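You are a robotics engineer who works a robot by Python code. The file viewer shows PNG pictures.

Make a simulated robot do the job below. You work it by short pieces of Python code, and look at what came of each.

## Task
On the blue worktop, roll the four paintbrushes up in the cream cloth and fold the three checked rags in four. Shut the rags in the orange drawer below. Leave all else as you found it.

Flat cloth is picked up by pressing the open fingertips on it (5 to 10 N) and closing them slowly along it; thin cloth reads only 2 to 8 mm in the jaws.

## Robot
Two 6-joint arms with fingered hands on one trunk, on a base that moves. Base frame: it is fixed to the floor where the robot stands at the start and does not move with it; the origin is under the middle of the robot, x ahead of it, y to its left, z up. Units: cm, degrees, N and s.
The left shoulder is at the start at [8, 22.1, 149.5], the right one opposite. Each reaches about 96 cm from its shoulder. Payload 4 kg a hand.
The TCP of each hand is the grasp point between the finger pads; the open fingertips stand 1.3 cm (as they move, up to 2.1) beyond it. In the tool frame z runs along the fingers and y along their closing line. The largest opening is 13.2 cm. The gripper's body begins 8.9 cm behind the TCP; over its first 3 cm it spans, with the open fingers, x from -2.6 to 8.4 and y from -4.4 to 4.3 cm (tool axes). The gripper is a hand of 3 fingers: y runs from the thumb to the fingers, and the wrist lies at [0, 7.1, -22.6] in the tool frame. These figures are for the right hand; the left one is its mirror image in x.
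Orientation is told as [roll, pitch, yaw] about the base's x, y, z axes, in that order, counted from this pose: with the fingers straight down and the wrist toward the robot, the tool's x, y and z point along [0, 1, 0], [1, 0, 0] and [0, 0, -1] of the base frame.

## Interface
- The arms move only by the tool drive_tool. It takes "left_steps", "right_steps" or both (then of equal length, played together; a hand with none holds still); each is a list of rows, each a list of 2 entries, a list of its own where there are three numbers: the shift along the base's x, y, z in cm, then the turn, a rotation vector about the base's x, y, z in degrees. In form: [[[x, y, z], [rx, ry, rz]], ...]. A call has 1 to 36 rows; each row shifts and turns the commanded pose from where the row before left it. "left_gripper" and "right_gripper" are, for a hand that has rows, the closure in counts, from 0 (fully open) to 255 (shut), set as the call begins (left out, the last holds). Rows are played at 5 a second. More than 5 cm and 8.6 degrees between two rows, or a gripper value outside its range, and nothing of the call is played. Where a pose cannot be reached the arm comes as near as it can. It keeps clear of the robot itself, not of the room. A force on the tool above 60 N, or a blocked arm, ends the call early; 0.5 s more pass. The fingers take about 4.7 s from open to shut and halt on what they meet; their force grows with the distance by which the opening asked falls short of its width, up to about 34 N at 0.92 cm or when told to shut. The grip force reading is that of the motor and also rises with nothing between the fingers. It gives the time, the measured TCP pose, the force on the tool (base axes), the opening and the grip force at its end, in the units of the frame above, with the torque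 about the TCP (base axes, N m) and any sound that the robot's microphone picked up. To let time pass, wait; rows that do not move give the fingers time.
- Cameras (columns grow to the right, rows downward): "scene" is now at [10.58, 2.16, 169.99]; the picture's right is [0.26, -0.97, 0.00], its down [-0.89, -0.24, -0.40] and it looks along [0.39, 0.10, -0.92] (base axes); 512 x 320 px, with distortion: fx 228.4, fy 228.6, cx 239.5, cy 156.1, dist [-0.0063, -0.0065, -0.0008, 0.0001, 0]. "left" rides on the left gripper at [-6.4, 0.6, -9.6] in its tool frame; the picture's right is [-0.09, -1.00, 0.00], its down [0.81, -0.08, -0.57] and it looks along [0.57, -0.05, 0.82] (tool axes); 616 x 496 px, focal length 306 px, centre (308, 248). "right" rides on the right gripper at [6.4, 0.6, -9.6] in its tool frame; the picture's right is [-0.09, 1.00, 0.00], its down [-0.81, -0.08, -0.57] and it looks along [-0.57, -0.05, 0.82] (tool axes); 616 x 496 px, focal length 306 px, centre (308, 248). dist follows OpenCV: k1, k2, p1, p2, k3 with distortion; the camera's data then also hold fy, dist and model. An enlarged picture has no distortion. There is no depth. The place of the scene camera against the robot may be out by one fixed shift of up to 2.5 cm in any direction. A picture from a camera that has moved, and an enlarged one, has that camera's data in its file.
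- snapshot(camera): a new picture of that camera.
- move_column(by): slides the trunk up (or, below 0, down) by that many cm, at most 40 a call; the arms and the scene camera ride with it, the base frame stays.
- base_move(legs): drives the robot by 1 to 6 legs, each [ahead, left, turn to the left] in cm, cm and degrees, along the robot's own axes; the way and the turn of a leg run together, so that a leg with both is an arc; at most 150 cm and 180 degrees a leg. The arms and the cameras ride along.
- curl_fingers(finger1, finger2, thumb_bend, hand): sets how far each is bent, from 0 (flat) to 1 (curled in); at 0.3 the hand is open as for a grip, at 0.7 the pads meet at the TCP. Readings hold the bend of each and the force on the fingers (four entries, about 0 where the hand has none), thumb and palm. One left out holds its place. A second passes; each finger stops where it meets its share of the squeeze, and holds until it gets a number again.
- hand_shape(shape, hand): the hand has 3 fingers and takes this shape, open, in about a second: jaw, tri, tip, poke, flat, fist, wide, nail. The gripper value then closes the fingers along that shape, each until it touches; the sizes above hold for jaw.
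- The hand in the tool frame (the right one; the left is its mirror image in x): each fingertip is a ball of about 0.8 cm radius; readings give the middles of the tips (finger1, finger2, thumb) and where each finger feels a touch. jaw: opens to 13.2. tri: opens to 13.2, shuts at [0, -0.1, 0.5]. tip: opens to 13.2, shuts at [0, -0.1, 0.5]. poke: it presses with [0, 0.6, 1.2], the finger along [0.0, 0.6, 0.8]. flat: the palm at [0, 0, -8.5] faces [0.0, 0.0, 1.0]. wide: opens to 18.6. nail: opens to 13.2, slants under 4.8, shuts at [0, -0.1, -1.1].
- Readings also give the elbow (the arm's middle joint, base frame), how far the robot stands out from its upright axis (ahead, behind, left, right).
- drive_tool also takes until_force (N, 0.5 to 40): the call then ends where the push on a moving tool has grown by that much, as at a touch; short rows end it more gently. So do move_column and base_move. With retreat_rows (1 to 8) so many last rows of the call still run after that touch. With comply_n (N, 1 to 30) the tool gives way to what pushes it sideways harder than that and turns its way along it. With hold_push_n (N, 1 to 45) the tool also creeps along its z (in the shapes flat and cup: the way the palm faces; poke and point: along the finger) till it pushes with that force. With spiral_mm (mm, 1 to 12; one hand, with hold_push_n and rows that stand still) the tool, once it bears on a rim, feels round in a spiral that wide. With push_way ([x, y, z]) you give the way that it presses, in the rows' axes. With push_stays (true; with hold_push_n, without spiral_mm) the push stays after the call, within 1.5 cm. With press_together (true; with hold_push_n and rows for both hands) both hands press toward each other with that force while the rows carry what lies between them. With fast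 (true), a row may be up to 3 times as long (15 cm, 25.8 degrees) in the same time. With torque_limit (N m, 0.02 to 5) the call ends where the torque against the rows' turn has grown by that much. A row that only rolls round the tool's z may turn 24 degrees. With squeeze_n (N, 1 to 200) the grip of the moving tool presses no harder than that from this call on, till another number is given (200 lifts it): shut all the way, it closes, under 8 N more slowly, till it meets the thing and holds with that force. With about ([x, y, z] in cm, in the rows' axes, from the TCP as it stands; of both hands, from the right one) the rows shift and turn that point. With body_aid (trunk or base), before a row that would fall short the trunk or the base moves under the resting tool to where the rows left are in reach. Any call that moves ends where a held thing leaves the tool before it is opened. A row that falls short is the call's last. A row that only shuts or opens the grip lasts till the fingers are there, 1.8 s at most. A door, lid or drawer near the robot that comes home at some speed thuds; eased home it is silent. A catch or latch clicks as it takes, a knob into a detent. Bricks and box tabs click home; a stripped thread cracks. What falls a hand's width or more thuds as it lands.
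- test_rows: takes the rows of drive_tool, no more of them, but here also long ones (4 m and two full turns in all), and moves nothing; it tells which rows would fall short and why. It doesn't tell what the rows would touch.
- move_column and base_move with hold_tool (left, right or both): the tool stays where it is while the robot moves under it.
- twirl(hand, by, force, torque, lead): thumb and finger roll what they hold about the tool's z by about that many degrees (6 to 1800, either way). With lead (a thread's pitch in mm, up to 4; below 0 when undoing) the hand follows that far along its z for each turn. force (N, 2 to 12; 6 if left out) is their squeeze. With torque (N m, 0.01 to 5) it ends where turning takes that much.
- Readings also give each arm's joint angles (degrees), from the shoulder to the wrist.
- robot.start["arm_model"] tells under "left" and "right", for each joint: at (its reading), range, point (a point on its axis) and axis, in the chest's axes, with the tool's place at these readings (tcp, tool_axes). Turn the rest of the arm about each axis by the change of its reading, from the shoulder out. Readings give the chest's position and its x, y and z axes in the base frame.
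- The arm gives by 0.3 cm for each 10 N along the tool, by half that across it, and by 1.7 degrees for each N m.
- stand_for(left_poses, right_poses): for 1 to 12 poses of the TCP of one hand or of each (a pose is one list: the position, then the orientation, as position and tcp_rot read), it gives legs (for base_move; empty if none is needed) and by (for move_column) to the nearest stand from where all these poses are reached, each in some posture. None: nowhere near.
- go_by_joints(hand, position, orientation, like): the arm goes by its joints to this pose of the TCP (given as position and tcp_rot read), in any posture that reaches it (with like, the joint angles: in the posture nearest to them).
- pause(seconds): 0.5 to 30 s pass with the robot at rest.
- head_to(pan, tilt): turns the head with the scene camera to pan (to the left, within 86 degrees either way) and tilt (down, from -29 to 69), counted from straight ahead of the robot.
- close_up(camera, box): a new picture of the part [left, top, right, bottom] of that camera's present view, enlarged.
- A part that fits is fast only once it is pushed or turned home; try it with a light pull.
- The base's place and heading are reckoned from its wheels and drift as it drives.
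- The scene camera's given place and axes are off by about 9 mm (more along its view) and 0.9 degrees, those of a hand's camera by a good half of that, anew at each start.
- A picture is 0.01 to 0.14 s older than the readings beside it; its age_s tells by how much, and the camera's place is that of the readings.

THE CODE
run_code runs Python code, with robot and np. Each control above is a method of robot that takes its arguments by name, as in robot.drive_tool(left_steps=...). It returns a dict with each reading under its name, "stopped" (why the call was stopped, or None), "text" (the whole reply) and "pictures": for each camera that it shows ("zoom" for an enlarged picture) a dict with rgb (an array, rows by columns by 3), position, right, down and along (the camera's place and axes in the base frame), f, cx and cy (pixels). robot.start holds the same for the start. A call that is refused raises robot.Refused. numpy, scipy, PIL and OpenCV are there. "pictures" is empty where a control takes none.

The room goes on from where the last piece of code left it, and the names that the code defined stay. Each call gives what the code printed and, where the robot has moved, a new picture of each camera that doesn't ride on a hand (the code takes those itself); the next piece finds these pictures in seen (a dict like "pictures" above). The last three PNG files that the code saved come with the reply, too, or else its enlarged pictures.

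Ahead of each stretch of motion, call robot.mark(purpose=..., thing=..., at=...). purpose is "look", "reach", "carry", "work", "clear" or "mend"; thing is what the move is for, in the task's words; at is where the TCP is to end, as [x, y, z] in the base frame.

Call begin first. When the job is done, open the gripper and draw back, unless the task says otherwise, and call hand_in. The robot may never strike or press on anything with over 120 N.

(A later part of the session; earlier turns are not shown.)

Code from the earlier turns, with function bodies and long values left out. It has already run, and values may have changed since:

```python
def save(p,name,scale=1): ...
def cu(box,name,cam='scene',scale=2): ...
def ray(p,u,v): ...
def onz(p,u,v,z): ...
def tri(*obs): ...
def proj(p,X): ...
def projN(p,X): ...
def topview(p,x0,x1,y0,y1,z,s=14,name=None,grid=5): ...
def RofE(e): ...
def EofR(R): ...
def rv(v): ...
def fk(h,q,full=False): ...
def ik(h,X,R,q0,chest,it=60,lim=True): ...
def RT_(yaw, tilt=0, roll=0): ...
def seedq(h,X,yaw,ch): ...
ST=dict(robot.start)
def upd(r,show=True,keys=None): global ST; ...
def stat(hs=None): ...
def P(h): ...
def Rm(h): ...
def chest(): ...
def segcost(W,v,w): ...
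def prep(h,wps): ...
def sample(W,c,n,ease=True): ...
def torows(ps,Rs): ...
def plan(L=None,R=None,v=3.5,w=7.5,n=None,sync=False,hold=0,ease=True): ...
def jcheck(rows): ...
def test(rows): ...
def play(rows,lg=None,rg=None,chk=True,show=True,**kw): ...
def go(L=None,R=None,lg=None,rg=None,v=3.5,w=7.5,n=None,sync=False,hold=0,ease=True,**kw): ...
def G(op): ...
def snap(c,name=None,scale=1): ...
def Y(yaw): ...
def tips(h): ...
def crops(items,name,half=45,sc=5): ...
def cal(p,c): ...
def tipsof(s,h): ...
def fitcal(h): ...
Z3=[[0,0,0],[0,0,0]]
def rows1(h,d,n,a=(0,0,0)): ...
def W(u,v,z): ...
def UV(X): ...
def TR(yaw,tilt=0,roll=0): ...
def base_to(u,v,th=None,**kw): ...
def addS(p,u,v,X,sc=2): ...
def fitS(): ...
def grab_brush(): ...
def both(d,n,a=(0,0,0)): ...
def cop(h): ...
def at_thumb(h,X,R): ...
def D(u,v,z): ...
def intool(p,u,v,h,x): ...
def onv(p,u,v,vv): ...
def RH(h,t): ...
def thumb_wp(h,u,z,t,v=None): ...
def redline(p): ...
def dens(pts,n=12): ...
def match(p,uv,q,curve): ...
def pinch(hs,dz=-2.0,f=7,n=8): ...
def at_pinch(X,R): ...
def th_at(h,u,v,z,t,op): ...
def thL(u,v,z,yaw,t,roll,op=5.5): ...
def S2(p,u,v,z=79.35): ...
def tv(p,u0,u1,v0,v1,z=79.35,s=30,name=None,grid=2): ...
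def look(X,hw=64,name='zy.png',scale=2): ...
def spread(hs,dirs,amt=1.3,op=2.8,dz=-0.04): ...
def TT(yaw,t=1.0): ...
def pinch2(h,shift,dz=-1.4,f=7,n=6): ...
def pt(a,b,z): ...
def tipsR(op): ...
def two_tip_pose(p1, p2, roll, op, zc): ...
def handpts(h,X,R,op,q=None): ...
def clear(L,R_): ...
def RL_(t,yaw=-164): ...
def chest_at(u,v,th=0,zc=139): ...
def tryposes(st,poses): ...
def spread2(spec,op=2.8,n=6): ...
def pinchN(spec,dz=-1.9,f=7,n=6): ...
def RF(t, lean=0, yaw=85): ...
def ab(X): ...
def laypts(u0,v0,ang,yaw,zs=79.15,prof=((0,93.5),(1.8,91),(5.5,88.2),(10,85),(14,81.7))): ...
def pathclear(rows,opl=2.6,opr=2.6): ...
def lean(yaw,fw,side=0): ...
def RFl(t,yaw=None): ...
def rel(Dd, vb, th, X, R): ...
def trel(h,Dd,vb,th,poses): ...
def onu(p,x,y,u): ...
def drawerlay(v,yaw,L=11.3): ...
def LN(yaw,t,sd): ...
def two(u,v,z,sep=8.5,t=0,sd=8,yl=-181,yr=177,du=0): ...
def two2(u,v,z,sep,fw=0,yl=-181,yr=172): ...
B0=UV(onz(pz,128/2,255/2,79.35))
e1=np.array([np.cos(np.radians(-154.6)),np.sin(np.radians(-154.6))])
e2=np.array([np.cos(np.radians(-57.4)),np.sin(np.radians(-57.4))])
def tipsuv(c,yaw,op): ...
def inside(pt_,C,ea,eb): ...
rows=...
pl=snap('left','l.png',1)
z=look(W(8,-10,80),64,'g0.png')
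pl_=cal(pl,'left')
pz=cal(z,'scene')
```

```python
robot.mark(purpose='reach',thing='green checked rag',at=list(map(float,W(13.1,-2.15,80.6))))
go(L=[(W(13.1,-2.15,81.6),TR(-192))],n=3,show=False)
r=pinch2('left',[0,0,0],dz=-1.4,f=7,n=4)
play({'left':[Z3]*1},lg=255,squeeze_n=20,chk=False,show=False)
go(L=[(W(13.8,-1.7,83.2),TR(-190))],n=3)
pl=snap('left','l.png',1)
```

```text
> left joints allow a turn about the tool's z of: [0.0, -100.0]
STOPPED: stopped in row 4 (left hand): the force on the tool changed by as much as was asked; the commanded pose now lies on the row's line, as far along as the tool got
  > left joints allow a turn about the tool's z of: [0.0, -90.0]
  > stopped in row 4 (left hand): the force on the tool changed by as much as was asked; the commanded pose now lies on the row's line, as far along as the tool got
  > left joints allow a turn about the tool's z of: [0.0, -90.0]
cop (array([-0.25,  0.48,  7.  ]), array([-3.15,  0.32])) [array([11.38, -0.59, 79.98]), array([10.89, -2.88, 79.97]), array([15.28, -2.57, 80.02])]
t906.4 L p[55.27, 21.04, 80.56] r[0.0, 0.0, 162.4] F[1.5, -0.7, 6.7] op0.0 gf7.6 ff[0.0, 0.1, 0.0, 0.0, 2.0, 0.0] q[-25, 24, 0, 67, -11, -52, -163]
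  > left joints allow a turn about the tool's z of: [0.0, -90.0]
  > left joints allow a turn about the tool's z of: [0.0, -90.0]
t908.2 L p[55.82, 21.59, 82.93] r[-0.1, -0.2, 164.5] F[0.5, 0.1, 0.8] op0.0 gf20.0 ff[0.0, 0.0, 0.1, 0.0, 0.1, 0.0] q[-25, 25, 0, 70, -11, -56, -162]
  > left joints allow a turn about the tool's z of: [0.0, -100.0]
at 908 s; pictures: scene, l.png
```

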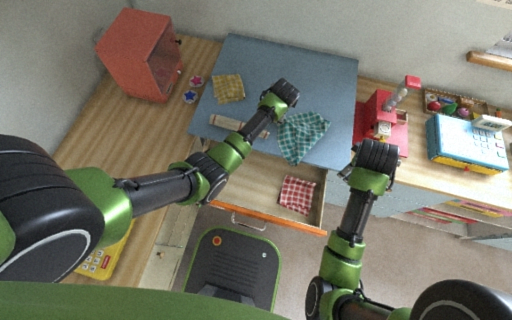

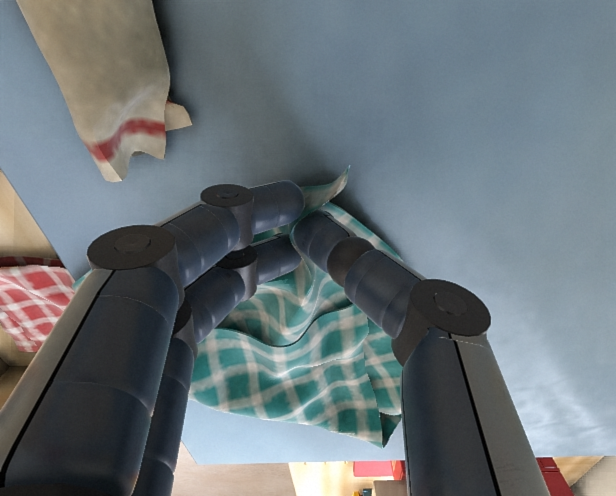

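```python
robot.mark(purpose='mend',thing='green checked rag',at=list(map(float,W(28,4,83.5))))
r=base_to(-40.2,-0.3)
rows=plan(L=[(W(28.5,4,83.5),TR(-184))],R=[(W(6,-20,88),TR(150)),(W(6.5,-13,86),TR(150))])
jcheck(rows); print(pathclear(rows))
r=play(rows)
prr=snap('right','r.png',1)
z=look(W(16,-8,80),64,'g0.png')
```

```text
t910.7 L p[65.77, 20.57, 82.93] r[-0.1, -0.2, 164.4] F[0.3, -0.1, 0.7] op0.0 gf20.1 ff[0.1, 0.0, 0.0, 0.0, 0.1, 0.0] q[-25, 25, 0, 70, -11, -56, -162]
t910.7 R p[44.68, -2.86, 91.1] r[0.0, 0.1, 144.3] F[0.6, -0.3, -0.4] op2.72 gf0.0 ff[0.1, 0.1, 0.1, 0.0, 0.1, 0.0] q[2, -8, 0, 125, -18, -81, -155]
base [-39.91   0.06   0.  ] -0.1517294424914466
  jc left 7 min [ -24.   25.    0.   63.  -11.  -56. -163.] max [ -18.   30.    0.   69.  -11.  -54. -163.] minabsJ6 54.0 err 0.0
  jc right 7 min [ -22.   -8.    0.  112.  -31.  -82. -153.] max [   0.   -4.    0.  124.  -19.  -80. -131.] minabsJ6 80.0 err 0.0
[18.4, 17.3, 16.2, 15.0, 13.2, 11.4, 10.5]
t912.5 L p[71.15, 25.78, 83.44] r[0.0, -0.1, 170.4] F[0.2, -0.1, 0.5] op0.0 gf20.0 ff[0.1, 0.0, 0.0, 0.1, 0.1, 0.0] q[-18, 29, 0, 64, -11, -54, -163]
t912.5 R p[47.65, 11.01, 85.99] r[0.1, 0.1, 144.3] F[-0.1, -0.8, -0.8] op2.72 gf0.0 ff[0.1, 0.0, 0.1, 0.0, 0.0, 0.0] q[-22, -4, 0, 113, -31, -82, -131]
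  > left joints allow a turn about the tool's z of: [0.0, -80.0]
  > right joints allow a turn about the tool's z of: [50.0, -30.0]
at 912 s; pictures: scene, r.png, g0.png
```

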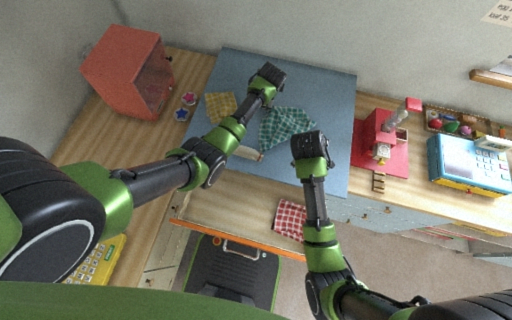

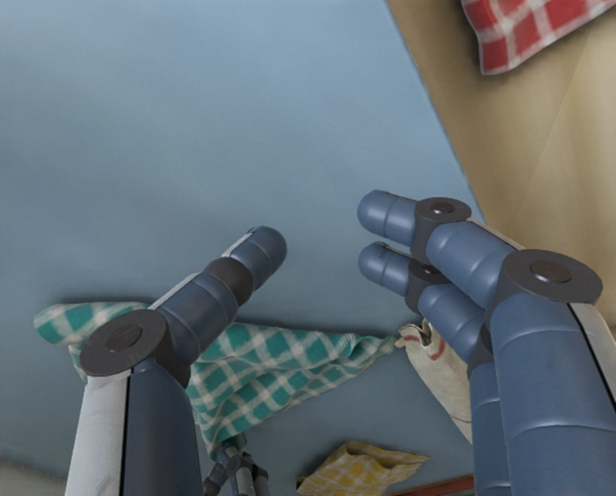

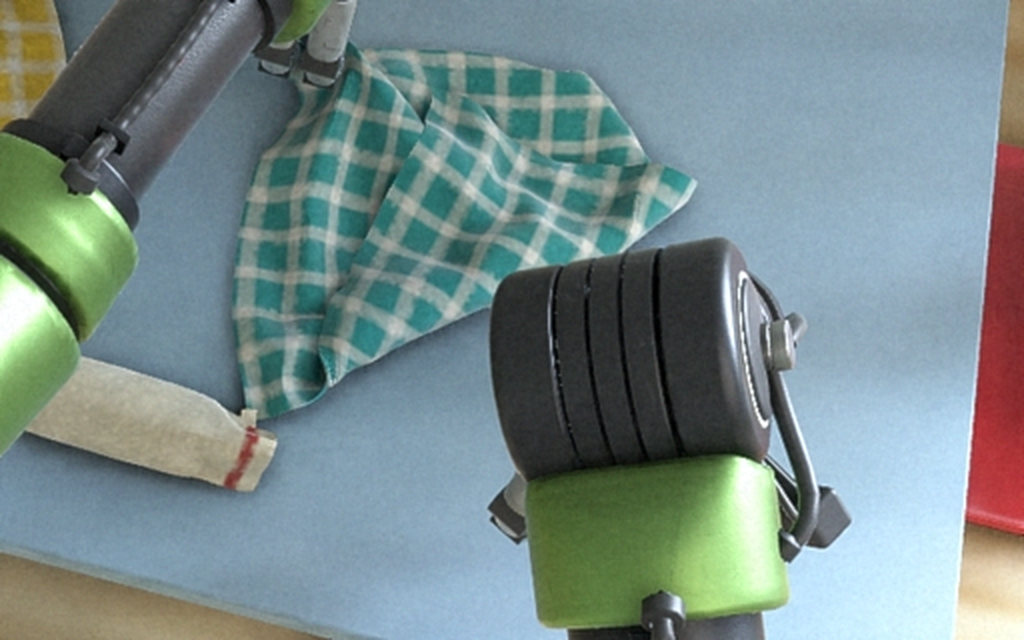

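```python
z=look(W(14,-1,80),32,'g0.png'); pz=cal(z,'scene')
tv(pz,2,26,-12,10,79.35,40,'g1.png')
zr=cu([300,290,460,390],'g2.png','right',2)
```

```text
at 912 s; pictures: g0.png, g1.png, g2.png
```

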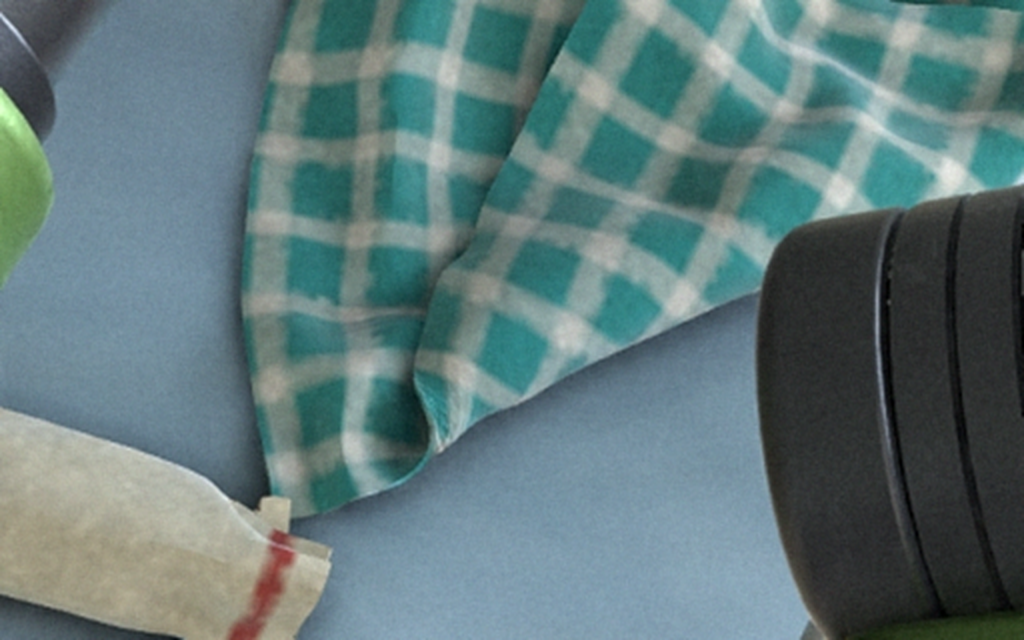

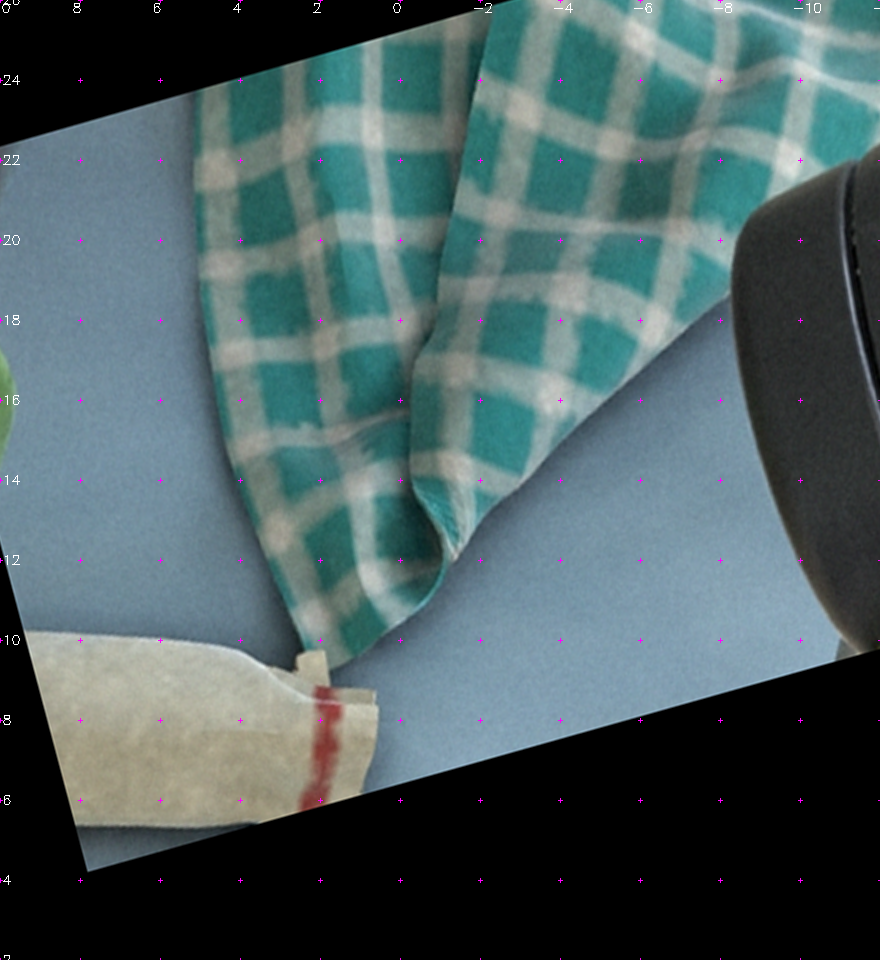

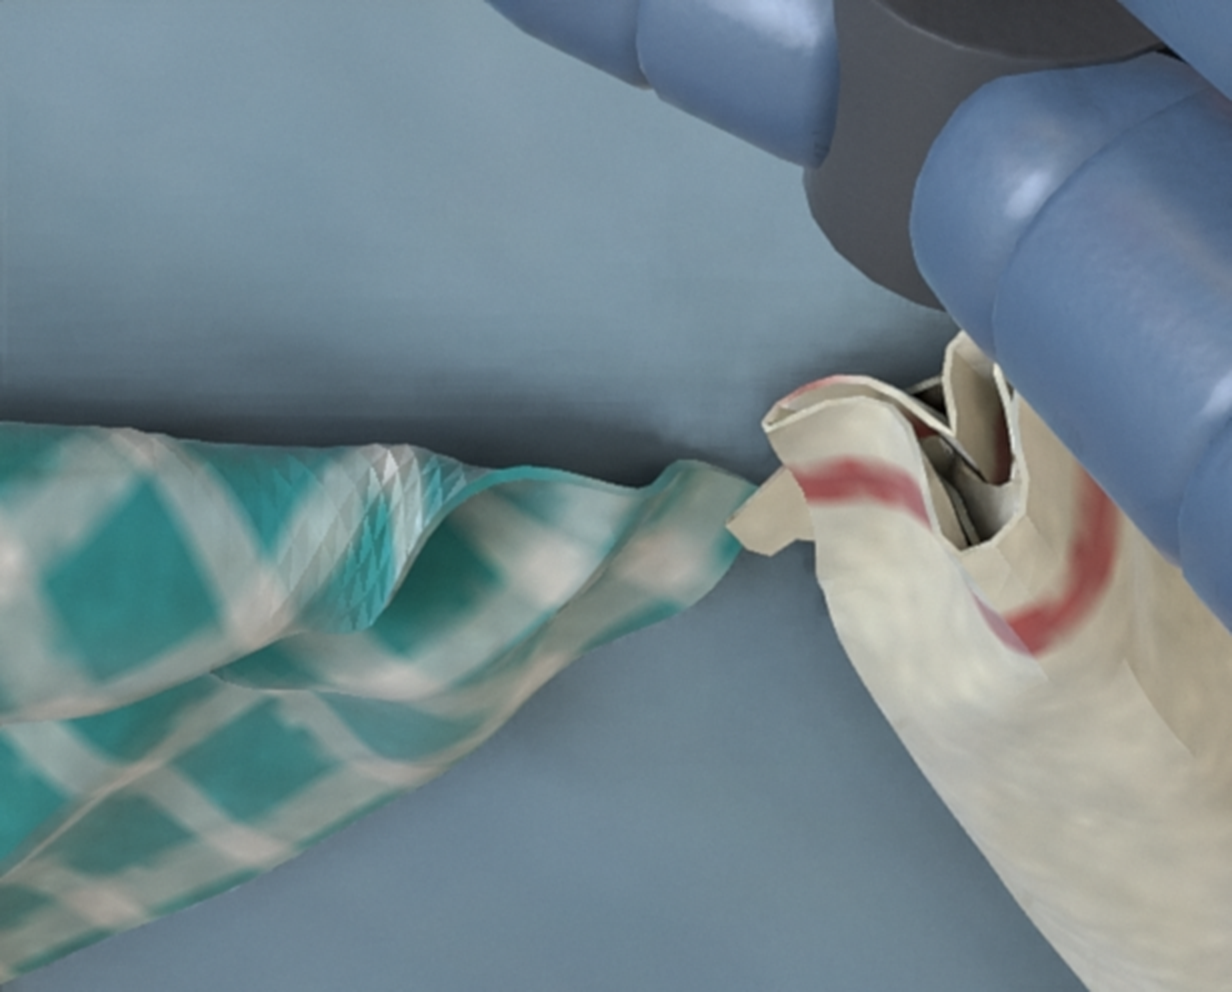

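```python
for Lp,sd in [((32.5,5,84),0),((32.5,5,84),-20),((32.5,5,84),-30),((32.5,6,85),-25)]:
    for yr,sr in [(180,0),(180,8),(165,0),(165,8)]:
        Ls=(W(*Lp),lean(-178,0,sd),0); Rs=(W(16,2,80.6),lean(yr,0,sr),2.3)
        print(Lp,sd,yr,sr,clear(Ls,Rs))
    q,e=ik('left',W(*Lp),lean(-178,0,sd),ST['left_joint angles'],chest(),lim=False); print(q.round(0),e)
q,e=ik('right',W(16,2,80.6),lean(180,0,0),ST['right_joint angles'],chest(),lim=False); print(q.round(0),e)
z=look(W(27,-12,80),40,'g0.png')
```

```text
(32.5, 5, 84) 0 180 0 (np.float64(-0.8), 28, 25, 'lowR', 81.5, array([ -31.,   15.,    0.,   81.,  -22.,  -62., -145.]))
(32.5, 5, 84) 0 180 8 (np.float64(2.0), 29, 25, 'lowR', 81.3, array([ -28.,   12.,    0.,   84.,  -14.,  -58., -146.]))
(32.5, 5, 84) 0 165 0 (np.float64(-2.4), 28, 25, 'lowR', 81.5, array([ -33.,   17.,    0.,   78.,  -31.,  -68., -128.]))
(32.5, 5, 84) 0 165 8 (np.float64(0.3), 29, 25, 'lowR', 81.3, array([ -29.,   14.,    0.,   82.,  -23.,  -64., -129.]))
[ -16.   37.    0.   51.  -15.  -51. -156.] 0.010650078542674473
(32.5, 5, 84) -20 180 0 (np.float64(4.0), 28, 25, 'lowR', 81.5, array([ -31.,   15.,    0.,   81.,  -22.,  -62., -145.]))
(32.5, 5, 84) -20 180 8 (np.float64(6.9), 2, 12, 'lowR', 81.3, array([ -28.,   12.,    0.,   84.,  -14.,  -58., -146.]))
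(32.5, 5, 84) -20 165 0 (np.float64(2.2), 28, 25, 'lowR', 81.5, array([ -33.,   17.,    0.,   78.,  -31.,  -68., -128.]))
(32.5, 5, 84) -20 165 8 (np.float64(5.3), 28, 25, 'lowR', 81.3, array([ -29.,   14.,    0.,   82.,  -23.,  -64., -129.]))
[  -9.   34.    0.   55.   11.  -46. -166.] 0.0014764379878308884
(32.5, 5, 84) -30 180 0 (np.float64(6.4), 28, 25, 'lowR', 81.5, array([ -31.,   15.,    0.,   81.,  -22.,  -62., -145.]))
(32.5, 5, 84) -30 180 8 (np.float64(7.2), 2, 12, 'lowR', 81.3, array([ -28.,   12.,    0.,   84.,  -14.,  -58., -146.]))
(32.5, 5, 84) -30 165 0 (np.float64(4.6), 28, 25, 'lowR', 81.5, array([ -33.,   17.,    0.,   78.,  -31.,  -68., -128.]))
(32.5, 5, 84) -30 165 8 (np.float64(7.7), 28, 25, 'lowR', 81.3, array([ -29.,   14.,    0.,   82.,  -23.,  -64., -129.]))
[  -6.   33.    0.   53.   26.  -44. -173.] 0.0011215846858315765
(32.5, 6, 85) -25 180 0 (np.float64(6.0), 28, 25, 'lowR', 81.5, array([ -31.,   15.,    0.,   81.,  -22.,  -62., -145.]))
(32.5, 6, 85) -25 180 8 (np.float64(7.9), 2, 12, 'lowR', 81.3, array([ -28.,   12.,    0.,   84.,  -14.,  -58., -146.]))
(32.5, 6, 85) -25 165 0 (np.float64(4.2), 28, 25, 'lowR', 81.5, array([ -33.,   17.,    0.,   78.,  -31.,  -68., -128.]))
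(32.5, 6, 85) -25 165 8 (np.float64(7.3), 28, 25, 'lowR', 81.3, array([ -29.,   14.,    0.,   82.,  -23.,  -64., -129.]))
[  -6.   33.    0.   57.   18.  -47. -170.] 0.010181004983022454
[ -31.   15.    0.   81.  -22.  -62. -145.] 0.011431432273059055
at 912 s; pictures: g0.png
```

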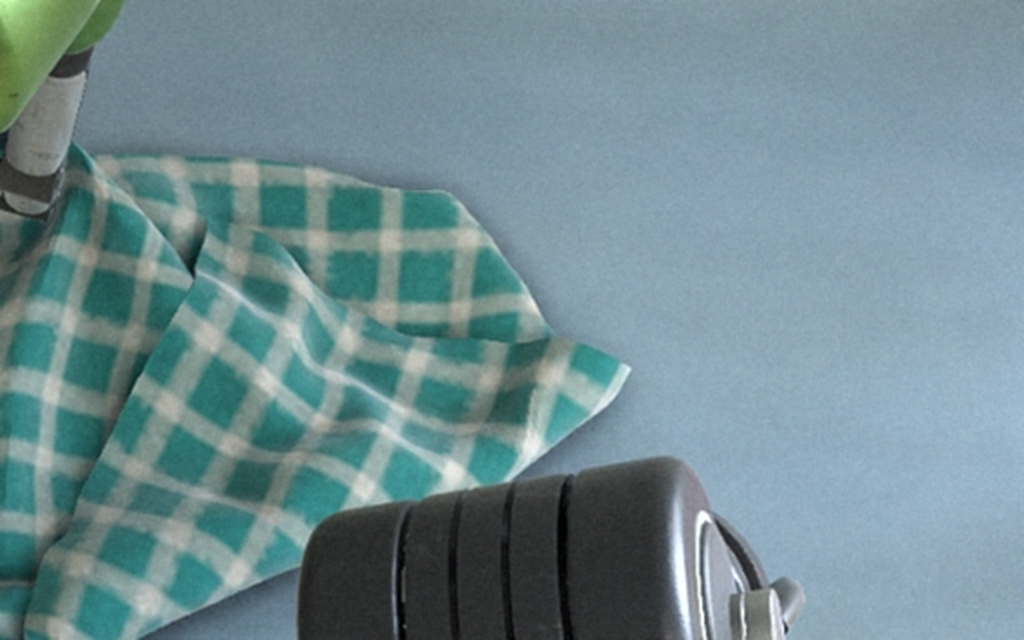

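```python
robot.mark(purpose='reach',thing='green checked rag',at=list(map(float,W(16,2,80.6))))
rows=plan(L=[(W(32.8,4.5,84),lean(-176,0,-24))],R=[(W(10,-9,86.5),TR(160)),(W(15,-2,85),TR(176))])
jcheck(rows); print(pathclear(rows))
r=play(rows)
prr=snap('right','r.png',1)
pr_=cal(prr,'right')
tv(pr_,6,26,-8,12,79.35,40,'g1.png')
z=look(W(18,0,80),40,'g0.png')
```

```text
jc left 6 min [ -17.   30.    0.   53.   -9.  -53. -165.] max [  -8.   34.    0.   62.   14.  -45. -163.] minabsJ6 45.0 err 0.0
  jc right 6 min [ -28.   -2.    0.   93.  -30.  -82. -147.] max [ -23.   11.    0.  111.  -21.  -70. -133.] minabsJ6 70.0 err 0.0
[10.3, 9.9, 9.4, 8.8, 8.2, 7.9]
t914.8 L p[75.44, 25.9, 83.97] r[24.0, -1.4, 178.1] F[-0.2, -0.6, 0.9] op0.0 gf20.2 ff[0.0, 0.0, 0.0, 0.1, 0.0, 0.0] q[-9, 34, 0, 55, 14, -45, -165]
t914.8 R p[57.01, 21.03, 85.01] r[0.0, -0.1, 170.6] F[-0.5, -0.9, -0.3] op2.72 gf0.1 ff[0.1, 0.1, 0.0, 0.0, 0.0, 0.0] q[-28, 10, 0, 94, -21, -70, -148]
  > left joints allow a turn about the tool's z of: [0.0, -70.0]
  > right joints allow a turn about the tool's z of: [80.0, -20.0]
at 915 s; pictures: scene, r.png, g1.png, g0.png
```

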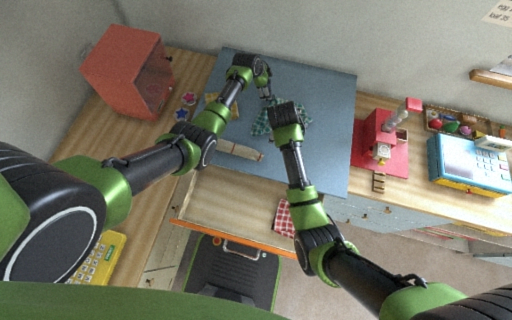

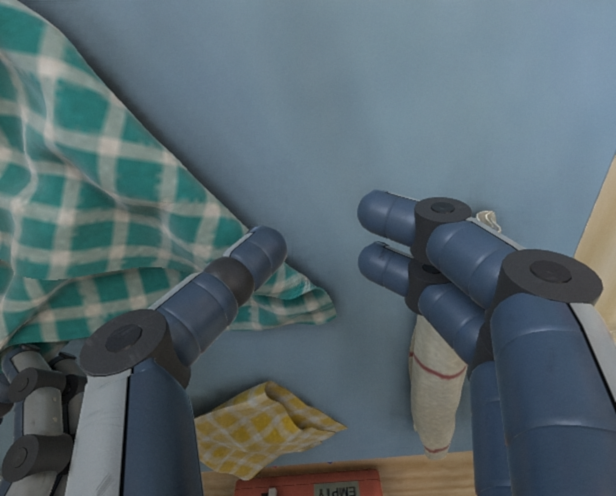

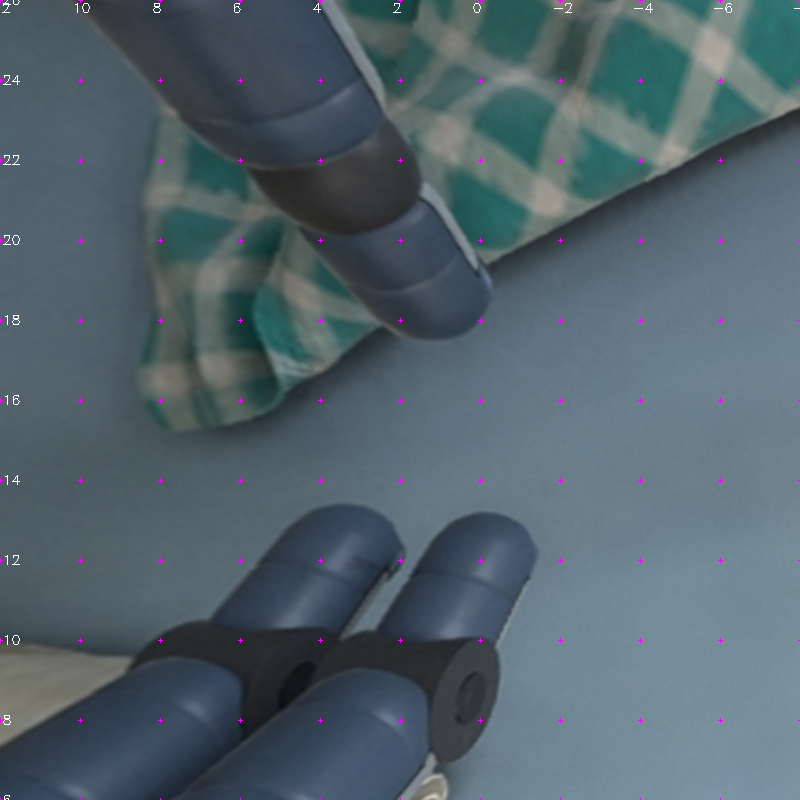

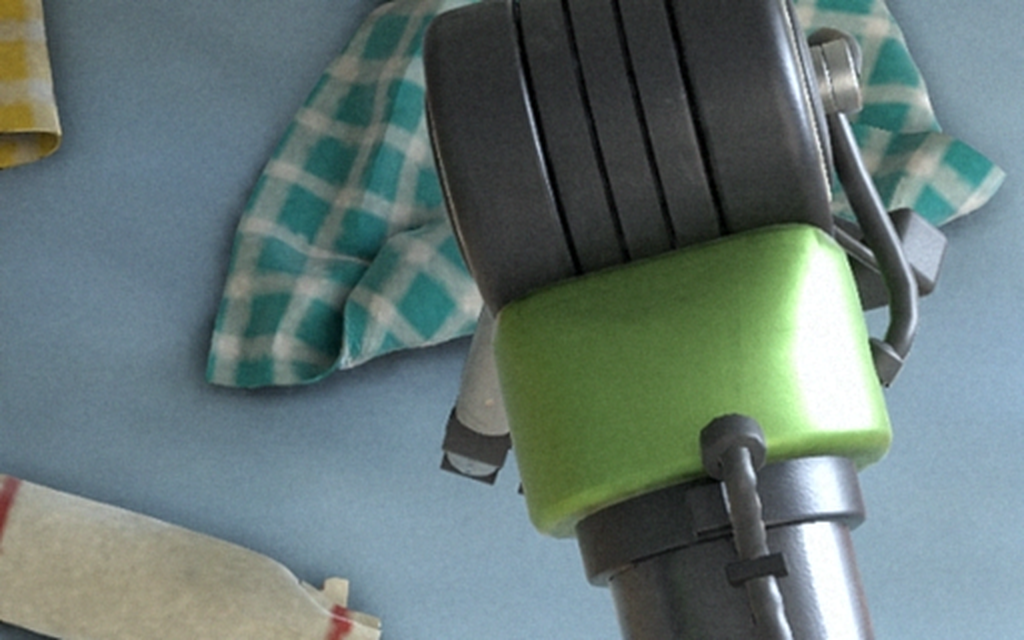

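```python
pz=cal(z,'scene')
tv(pz,8,28,-6,14,79.35,40,'g1.png')
for q1,q2 in [((207,381),(335,317)),((343,367),(313,290)),((345,303),(275,297))]:
    print(UV(onz(pz,q1[0]/2,q1[1]/2,79.35)),UV(onz(pr_,*q2,79.35)))
Ls=(P('left'),Rm('left'),0)
for yr,sr in [(180,0),(180,8),(172,0),(172,5),(172,8),(185,5)]:
    Rs=(W(18.3,6,80.6),lean(yr,0,sr),2.3); print(yr,sr,clear(Ls,Rs))
zr=cu([220,250,380,350],'g2.png','right',2)
```

```text
[15.23  7.75 79.35] [15.32  7.98 79.35]
[16.9   3.71 79.35] [16.47  5.13 79.35]
[19.18  4.18 79.35] [19.09  5.33 79.35]
180 0 (np.float64(0.6), 29, 25, 'lowR', 81.5, array([ -33.,   22.,    0.,   71.,  -24.,  -60., -141.]))
180 8 (np.float64(3.6), 30, 25, 'lowR', 81.3, array([ -30.,   19.,    0.,   75.,  -16.,  -56., -142.]))
172 0 (np.float64(-0.4), 29, 25, 'lowR', 81.5, array([ -34.,   23.,    0.,   69.,  -29.,  -63., -131.]))
172 5 (np.float64(1.5), 30, 25, 'lowR', 81.4, array([ -32.,   21.,    0.,   72.,  -24.,  -61., -132.]))
172 8 (np.float64(2.6), 30, 25, 'lowR', 81.4, array([ -31.,   20.,    0.,   74.,  -22.,  -59., -133.]))
185 5 (np.float64(3.1), 30, 25, 'lowR', 81.4, array([ -31.,   19.,    0.,   74.,  -16.,  -55., -148.]))
at 915 s; pictures: g1.png, g2.png
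```

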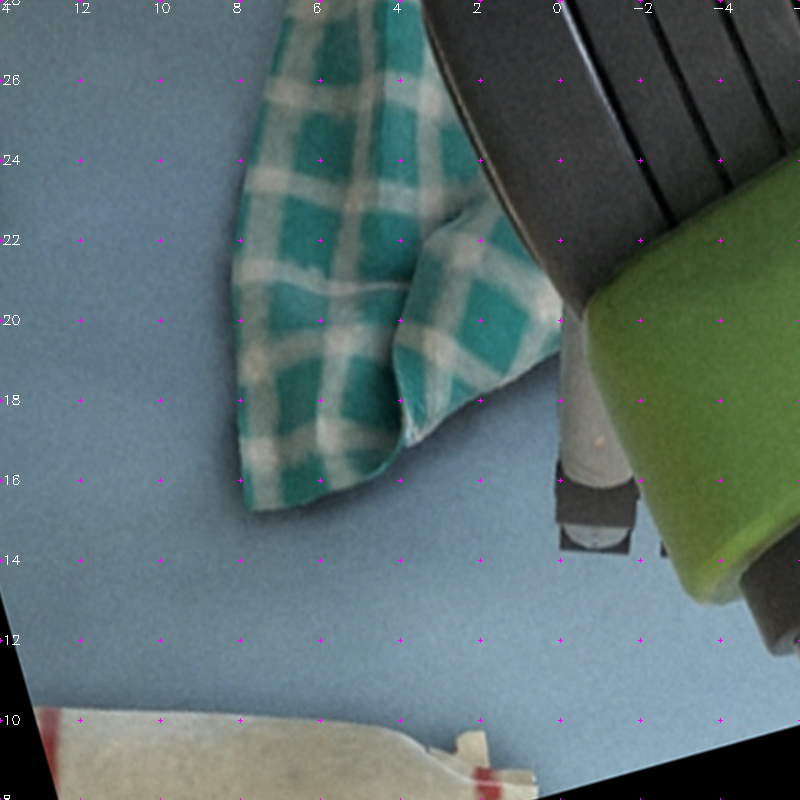

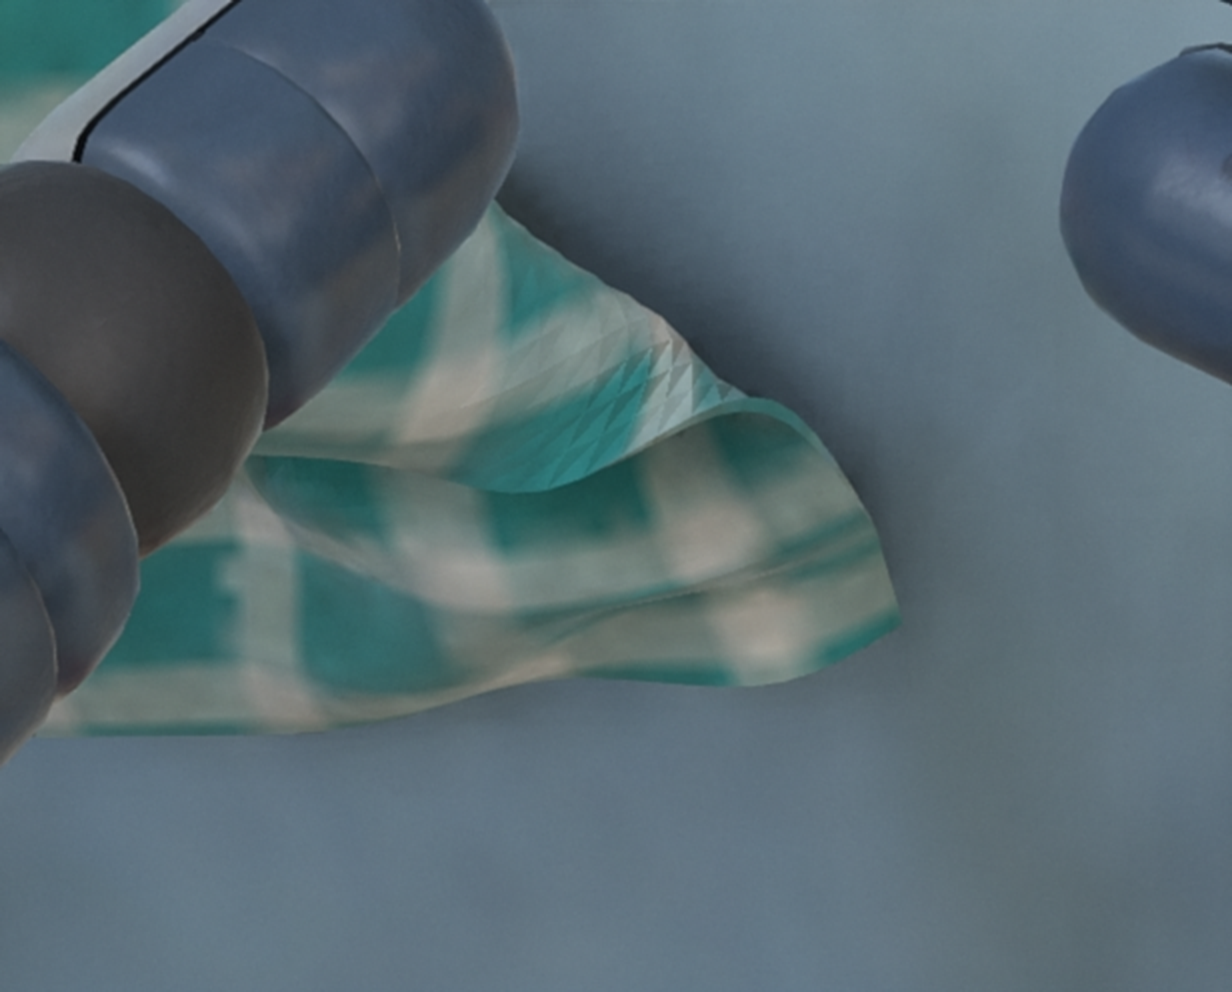

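```python
Rr=lean(182,0,8)
rows=plan(R=[(W(17.6,4.6,84.4),lean(181,0,7)),(W(18.4,6.2,83.2),Rr),(W(18.4,6.2,81.7),Rr)],v=3)
jcheck(rows); print(pathclear(rows))
r=play(rows,rg=G(2.3),show=False)
prr=snap('right','r.png',1)
print([UV(t) for t in tips('right')])
z=look(W(18,4,80),36,'g0.png')
```

```text
jc right 6 min [ -30.   12.    0.   76.  -20.  -69. -147.] max [ -28.   19.    0.   92.  -14.  -57. -145.] minabsJ6 57.0 err 0.0
[7.5, 5.8, 4.1, 2.7, 2.2, 2.5]
  > right joints allow a turn about the tool's z of: [30.0, -20.0]
[array([16.55,  5.01, 80.89]), array([16.35,  7.37, 81.24]), array([20.44,  6.34, 81.39])]
at 916 s; pictures: scene, r.png, g0.png
```

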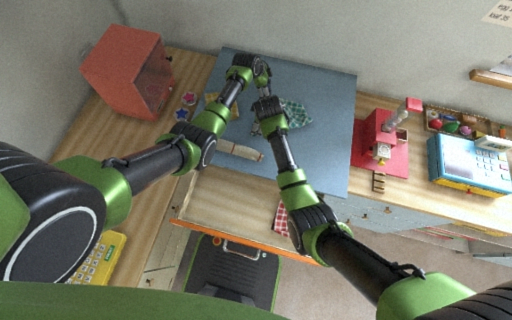

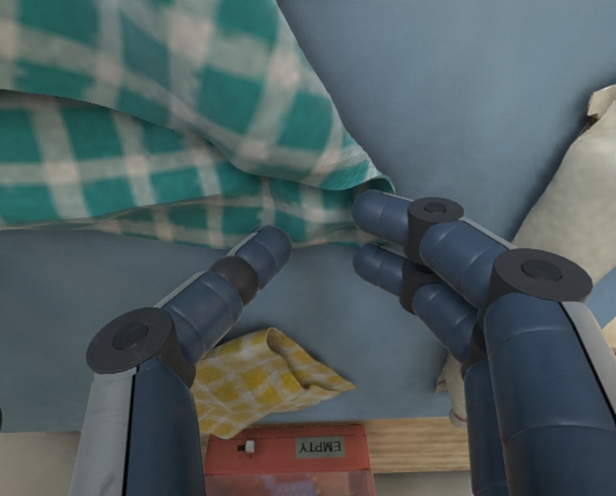

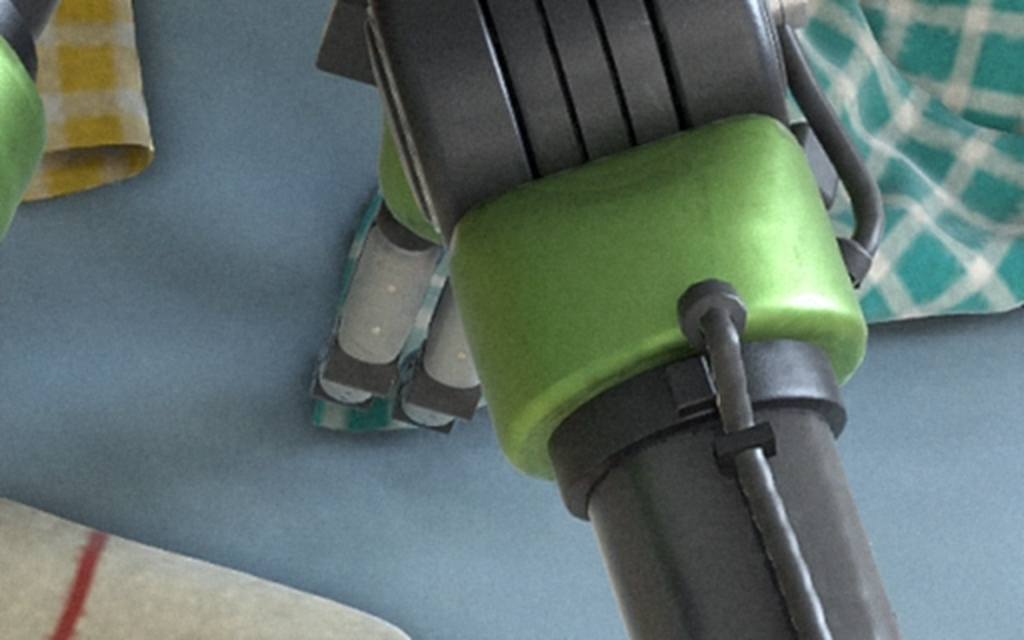

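```python
Rr=LN(182,5,7)
go(R=[(W(18.4,6.15,81.4),Rr)],n=2,show=False)
print([UV(t) for t in tips('right')])
r=pinch2('right',[0,0,0],dz=-1.3,f=7,n=4)
play({'right':[Z3]*1},rg=255,squeeze_n=20,chk=False,show=False)
go(R=[(W(18.4,4.5,84),lean(180,0,7))],n=3)
prr=snap('right','r.png',1)
pl=snap('left','l.png',1)
```

```text
> right joints allow a turn about the tool's z of: [30.0, -10.0]
[array([16.57,  5.01, 80.77]), array([16.4 ,  7.37, 81.11]), array([20.49,  6.35, 80.92])]
STOPPED: stopped in row 3 (right hand): the force on the tool changed by as much as was asked; the commanded pose now lies on the row's line, as far along as the tool got
  > right joints allow a turn about the tool's z of: [30.0, -10.0]
  > stopped in row 3 (right hand): the force on the tool changed by as much as was asked; the commanded pose now lies on the row's line, as far along as the tool got
  > right joints allow a turn about the tool's z of: [30.0, -10.0]
cop (array([-0.03, -0.71,  5.5 ]), array([2.45, 1.32])) [array([16.62,  4.96, 79.98]), array([16.44,  7.32, 80.32]), array([20.46,  6.32, 80.04])]
t922.5 R p[61.34, 28.91, 80.66] r[-7.3, -4.5, 176.7] F[0.3, -1.2, 5.6] op0.0 gf7.1 ff[0.1, 0.1, 0.0, 0.1, 1.1, 0.0] q[-29, 22, 0, 72, -12, -59, -147]
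  > right joints allow a turn about the tool's z of: [30.0, -10.0]
  > right joints allow a turn about the tool's z of: [30.0, -10.0]
t924.3 R p[60.96, 27.23, 83.68] r[-6.7, -0.1, 174.6] F[-0.4, -0.2, -0.5] op0.0 gf19.3 ff[0.1, 0.0, 0.0, 0.0, 0.0, 0.0] q[-29, 17, 0, 82, -15, -62, -146]
  > right joints allow a turn about the tool's z of: [40.0, -20.0]
at 924 s; pictures: scene, r.png, l.png
```

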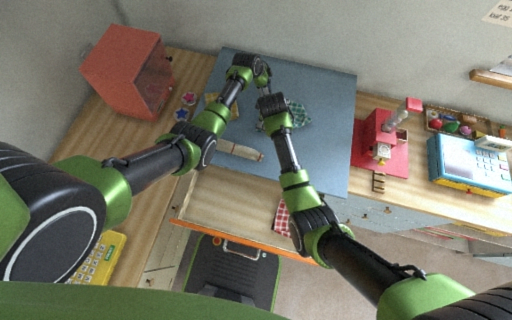

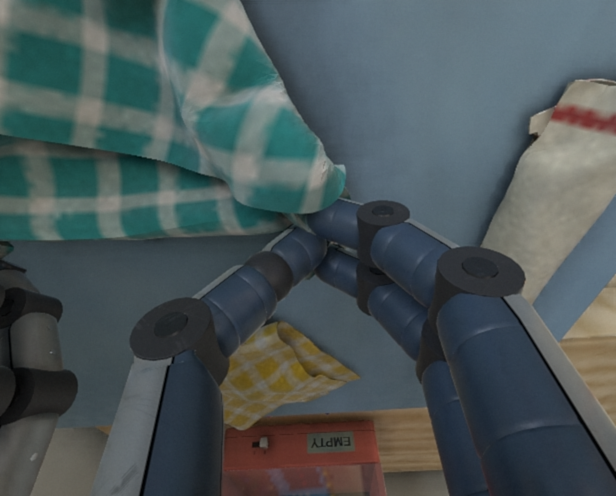

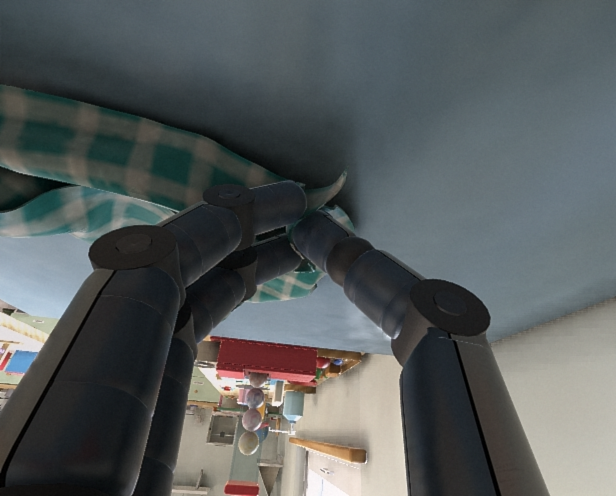

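```python
robot.mark(purpose='mend',thing='green checked rag',at=list(map(float,W(35,-13.5,107))))
L=[(W(33.2,5,90),lean(-177,0,-20)),(W(34,5,97),lean(-178,0,-12)),(W(34.6,4.7,103),lean(-178,0,-5)),(W(35,4.5,107),lean(-178,0,0))]
R=[(W(20,-2.5,89.5),lean(178,0,6)),(W(25,-9,96.5),lean(175,0,4)),(W(31,-12.7,103),lean(173,0,2)),(W(35,-13.5,107),lean(172,0,0))]
rows=plan(L=L,R=R,sync=True,v=3)
jcheck(rows); print(pathclear(rows,0,0))
def seps(rows):
    a=P('left').copy(); b=P('right').copy(); o=[]
    for l,r_2 in zip(rows['left'],rows['right']):
        a=a+l[0]; b=b+r_2[0]; o.append(round(float(np.linalg.norm(a-b)),1))
    return o
print(seps(rows)); print(test(rows))
```

```text
jc left 14 min [ -16.   34.    0.   55.  -12.  -80. -165.] max [  -8.   48.    0.   71.   14.  -46. -162.] minabsJ6 46.0 err 0.0
  jc right 14 min [ -28.   17.    0.   75.  -15.  -82. -165.] max [  -9.   45.    0.   94.   -9.  -63. -147.] minabsJ6 63.0 err 0.0
[4.3, 5.0, 6.0, 7.3, 8.5, 9.7, 10.0, 10.1, 9.9, 9.3, 8.6, 7.4, 6.3, 5.8]
[14.5, 14.5, 14.8, 15.2, 15.6, 16.0, 16.3, 16.7, 17.1, 17.5, 17.7, 17.9, 18.0, 18.0]
True
at 924 s; pictures: scene
```

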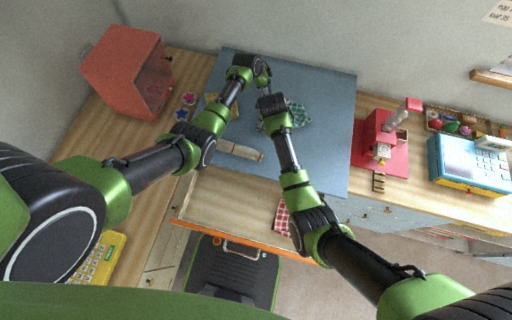

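```python
r=play(rows,chk=False)
prr=snap('right','r.png',1)
pl=snap('left','l.png',1)
z=look(W(33,-4.5,96),56,'g0.png')
```

```text
t927.6 L p[77.58, 25.21, 107.1] r[0.2, 0.2, 176.3] F[0.3, -8.0, 0.4] op0.0 gf20.1 ff[0.0, 0.1, 0.0, 0.0, 0.1, 0.0] q[-17, 48, 0, 72, -12, -80, -163]
t927.6 R p[75.91, 7.89, 107.12] r[-0.3, -0.3, 166.8] F[0.0, 7.0, -0.7] op0.0 gf19.5 ff[0.1, 0.1, 0.1, 0.1, 0.0, 0.0] q[-9, 45, 0, 77, -11, -83, -165]
  > left joints allow a turn about the tool's z of: [0.0, -90.0]
  > right joints allow a turn about the tool's z of: [100.0, 0.0]
at 928 s; pictures: scene, r.png, l.png, g0.png
```

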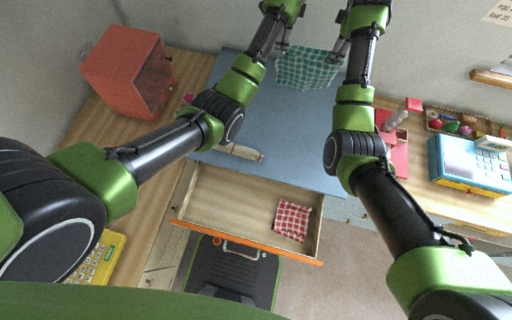

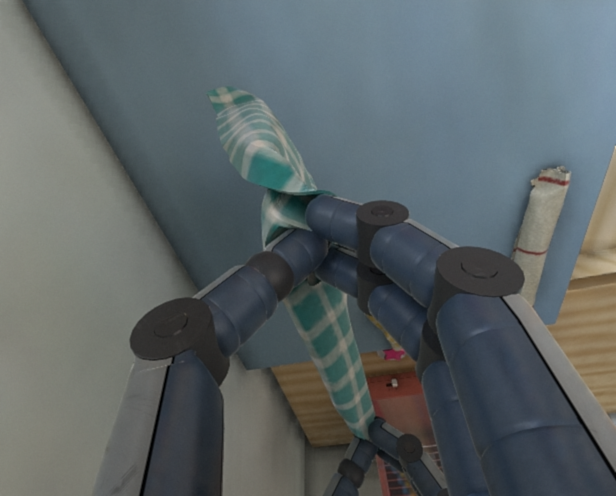

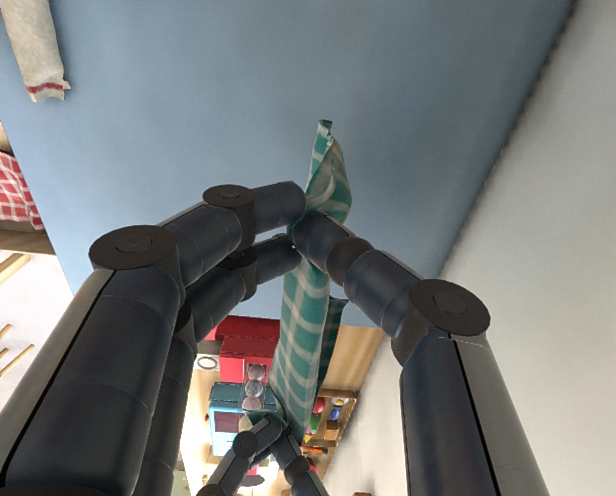

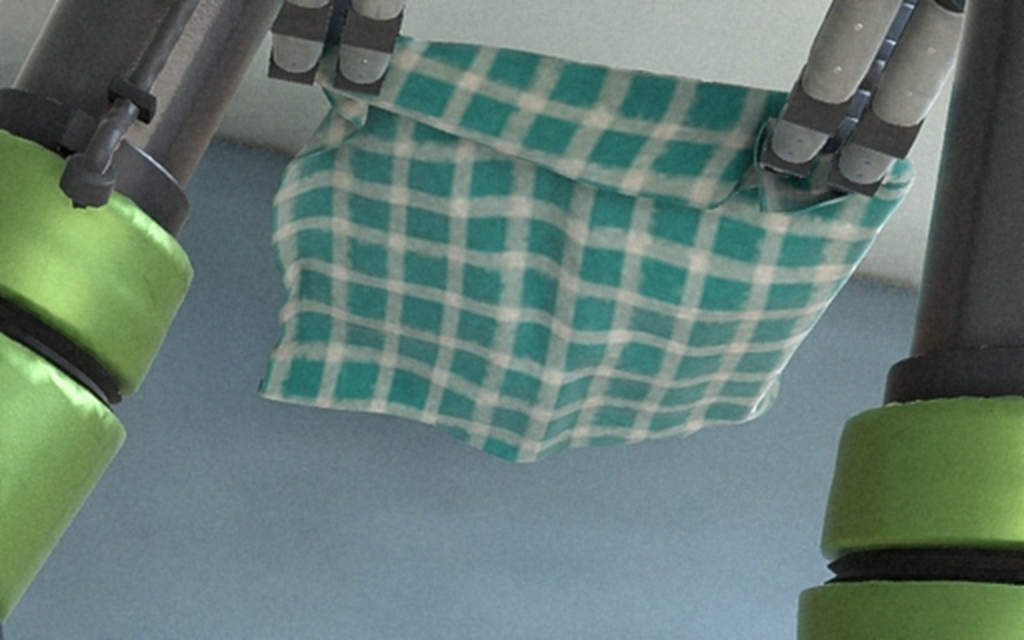

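```python
pz=cal(z,'scene'); pl_=cal(pl,'left'); pr_=cal(prr,'right')
print(tri((pz,262/2,392/2),(pl_,322,120)))
print(tri((pz,778/2,385/2),(pr_,210,93)))
X=tri((pz,262/2,392/2),(pl_,322,120)); X=X[0] if isinstance(X,tuple) else X
print(UV(X))
X=tri((pz,778/2,385/2),(pr_,210,93)); X=X[0] if isinstance(X,tuple) else X
print(UV(X))
```

```text
(array([79.06, 24.84, 87.62]), [0.14484447806524994, 0.14484447806524345])
(array([82.88,  2.6 , 88.91]), [0.35631696005641544, 0.3563169600564131])
[36.54  3.86 87.62]
[ 42.49 -17.91  88.91]
at 928 s; pictures: none, as the robot has not moved
```

```python
robot.mark(purpose='mend',thing='green checked rag',at=list(map(float,W(15,-13,83))))
prof=[(35.2,104),(35.2,101.2),(34,98.3),(30.8,94.9),(25.8,90.7),(20,86.2),(14.8,83.3)]
L=[(W(u,4.1,zz),lean(-178,0,0)) for u,zz in prof]
R=[(W(u,-13.1,zz),lean(172,0,0)) for u,zz in prof]
rows=plan(L=L,R=R,sync=True,v=2.6)
jcheck(rows); print(pathclear(rows,0,0))
r=play(rows)
prr=snap('right','r.png',1)
pl=snap('left','l.png',1)
z=look(W(25,-4.5,80),60,'g0.png')
```

```text
jc left 15 min [ -24.    8.    0.   66.  -18.  -79. -163.] max [ -17.   47.    0.   94.  -12.  -66. -152.] minabsJ6 66.0 err 0.0
  jc right 15 min [ -15.    5.    0.   72.  -16.  -81. -165.] max [ -10.   45.    0.   99.  -11.  -66. -156.] minabsJ6 66.0 err 0.0
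[5.3, 5.0, 5.0, 5.0, 5.0, 5.0, 5.0, 5.0, 5.0, 5.0, 5.0, 5.0, 5.0, 5.0, 5.0]
t932.0 L p[57.44, 27.36, 83.36] r[0.0, -0.3, 176.7] F[0.6, -7.6, 1.0] op0.0 gf19.4 ff[0.0, 0.1, 0.0, 0.0, 0.1, 0.0] q[-24, 8, 0, 94, -18, -67, -152]
t932.0 R p[55.86, 10.02, 83.32] r[-0.2, 0.4, 166.3] F[0.4, 7.1, -0.6] op0.0 gf19.7 ff[0.0, 0.1, 0.0, 0.0, 0.0, 0.0] q[-14, 4, 0, 99, -16, -66, -156]
  > left joints allow a turn about the tool's z of: [10.0, -90.0]
  > right joints allow a turn about the tool's z of: [90.0, -10.0]
at 932 s; pictures: scene, r.png, l.png, g0.png
```

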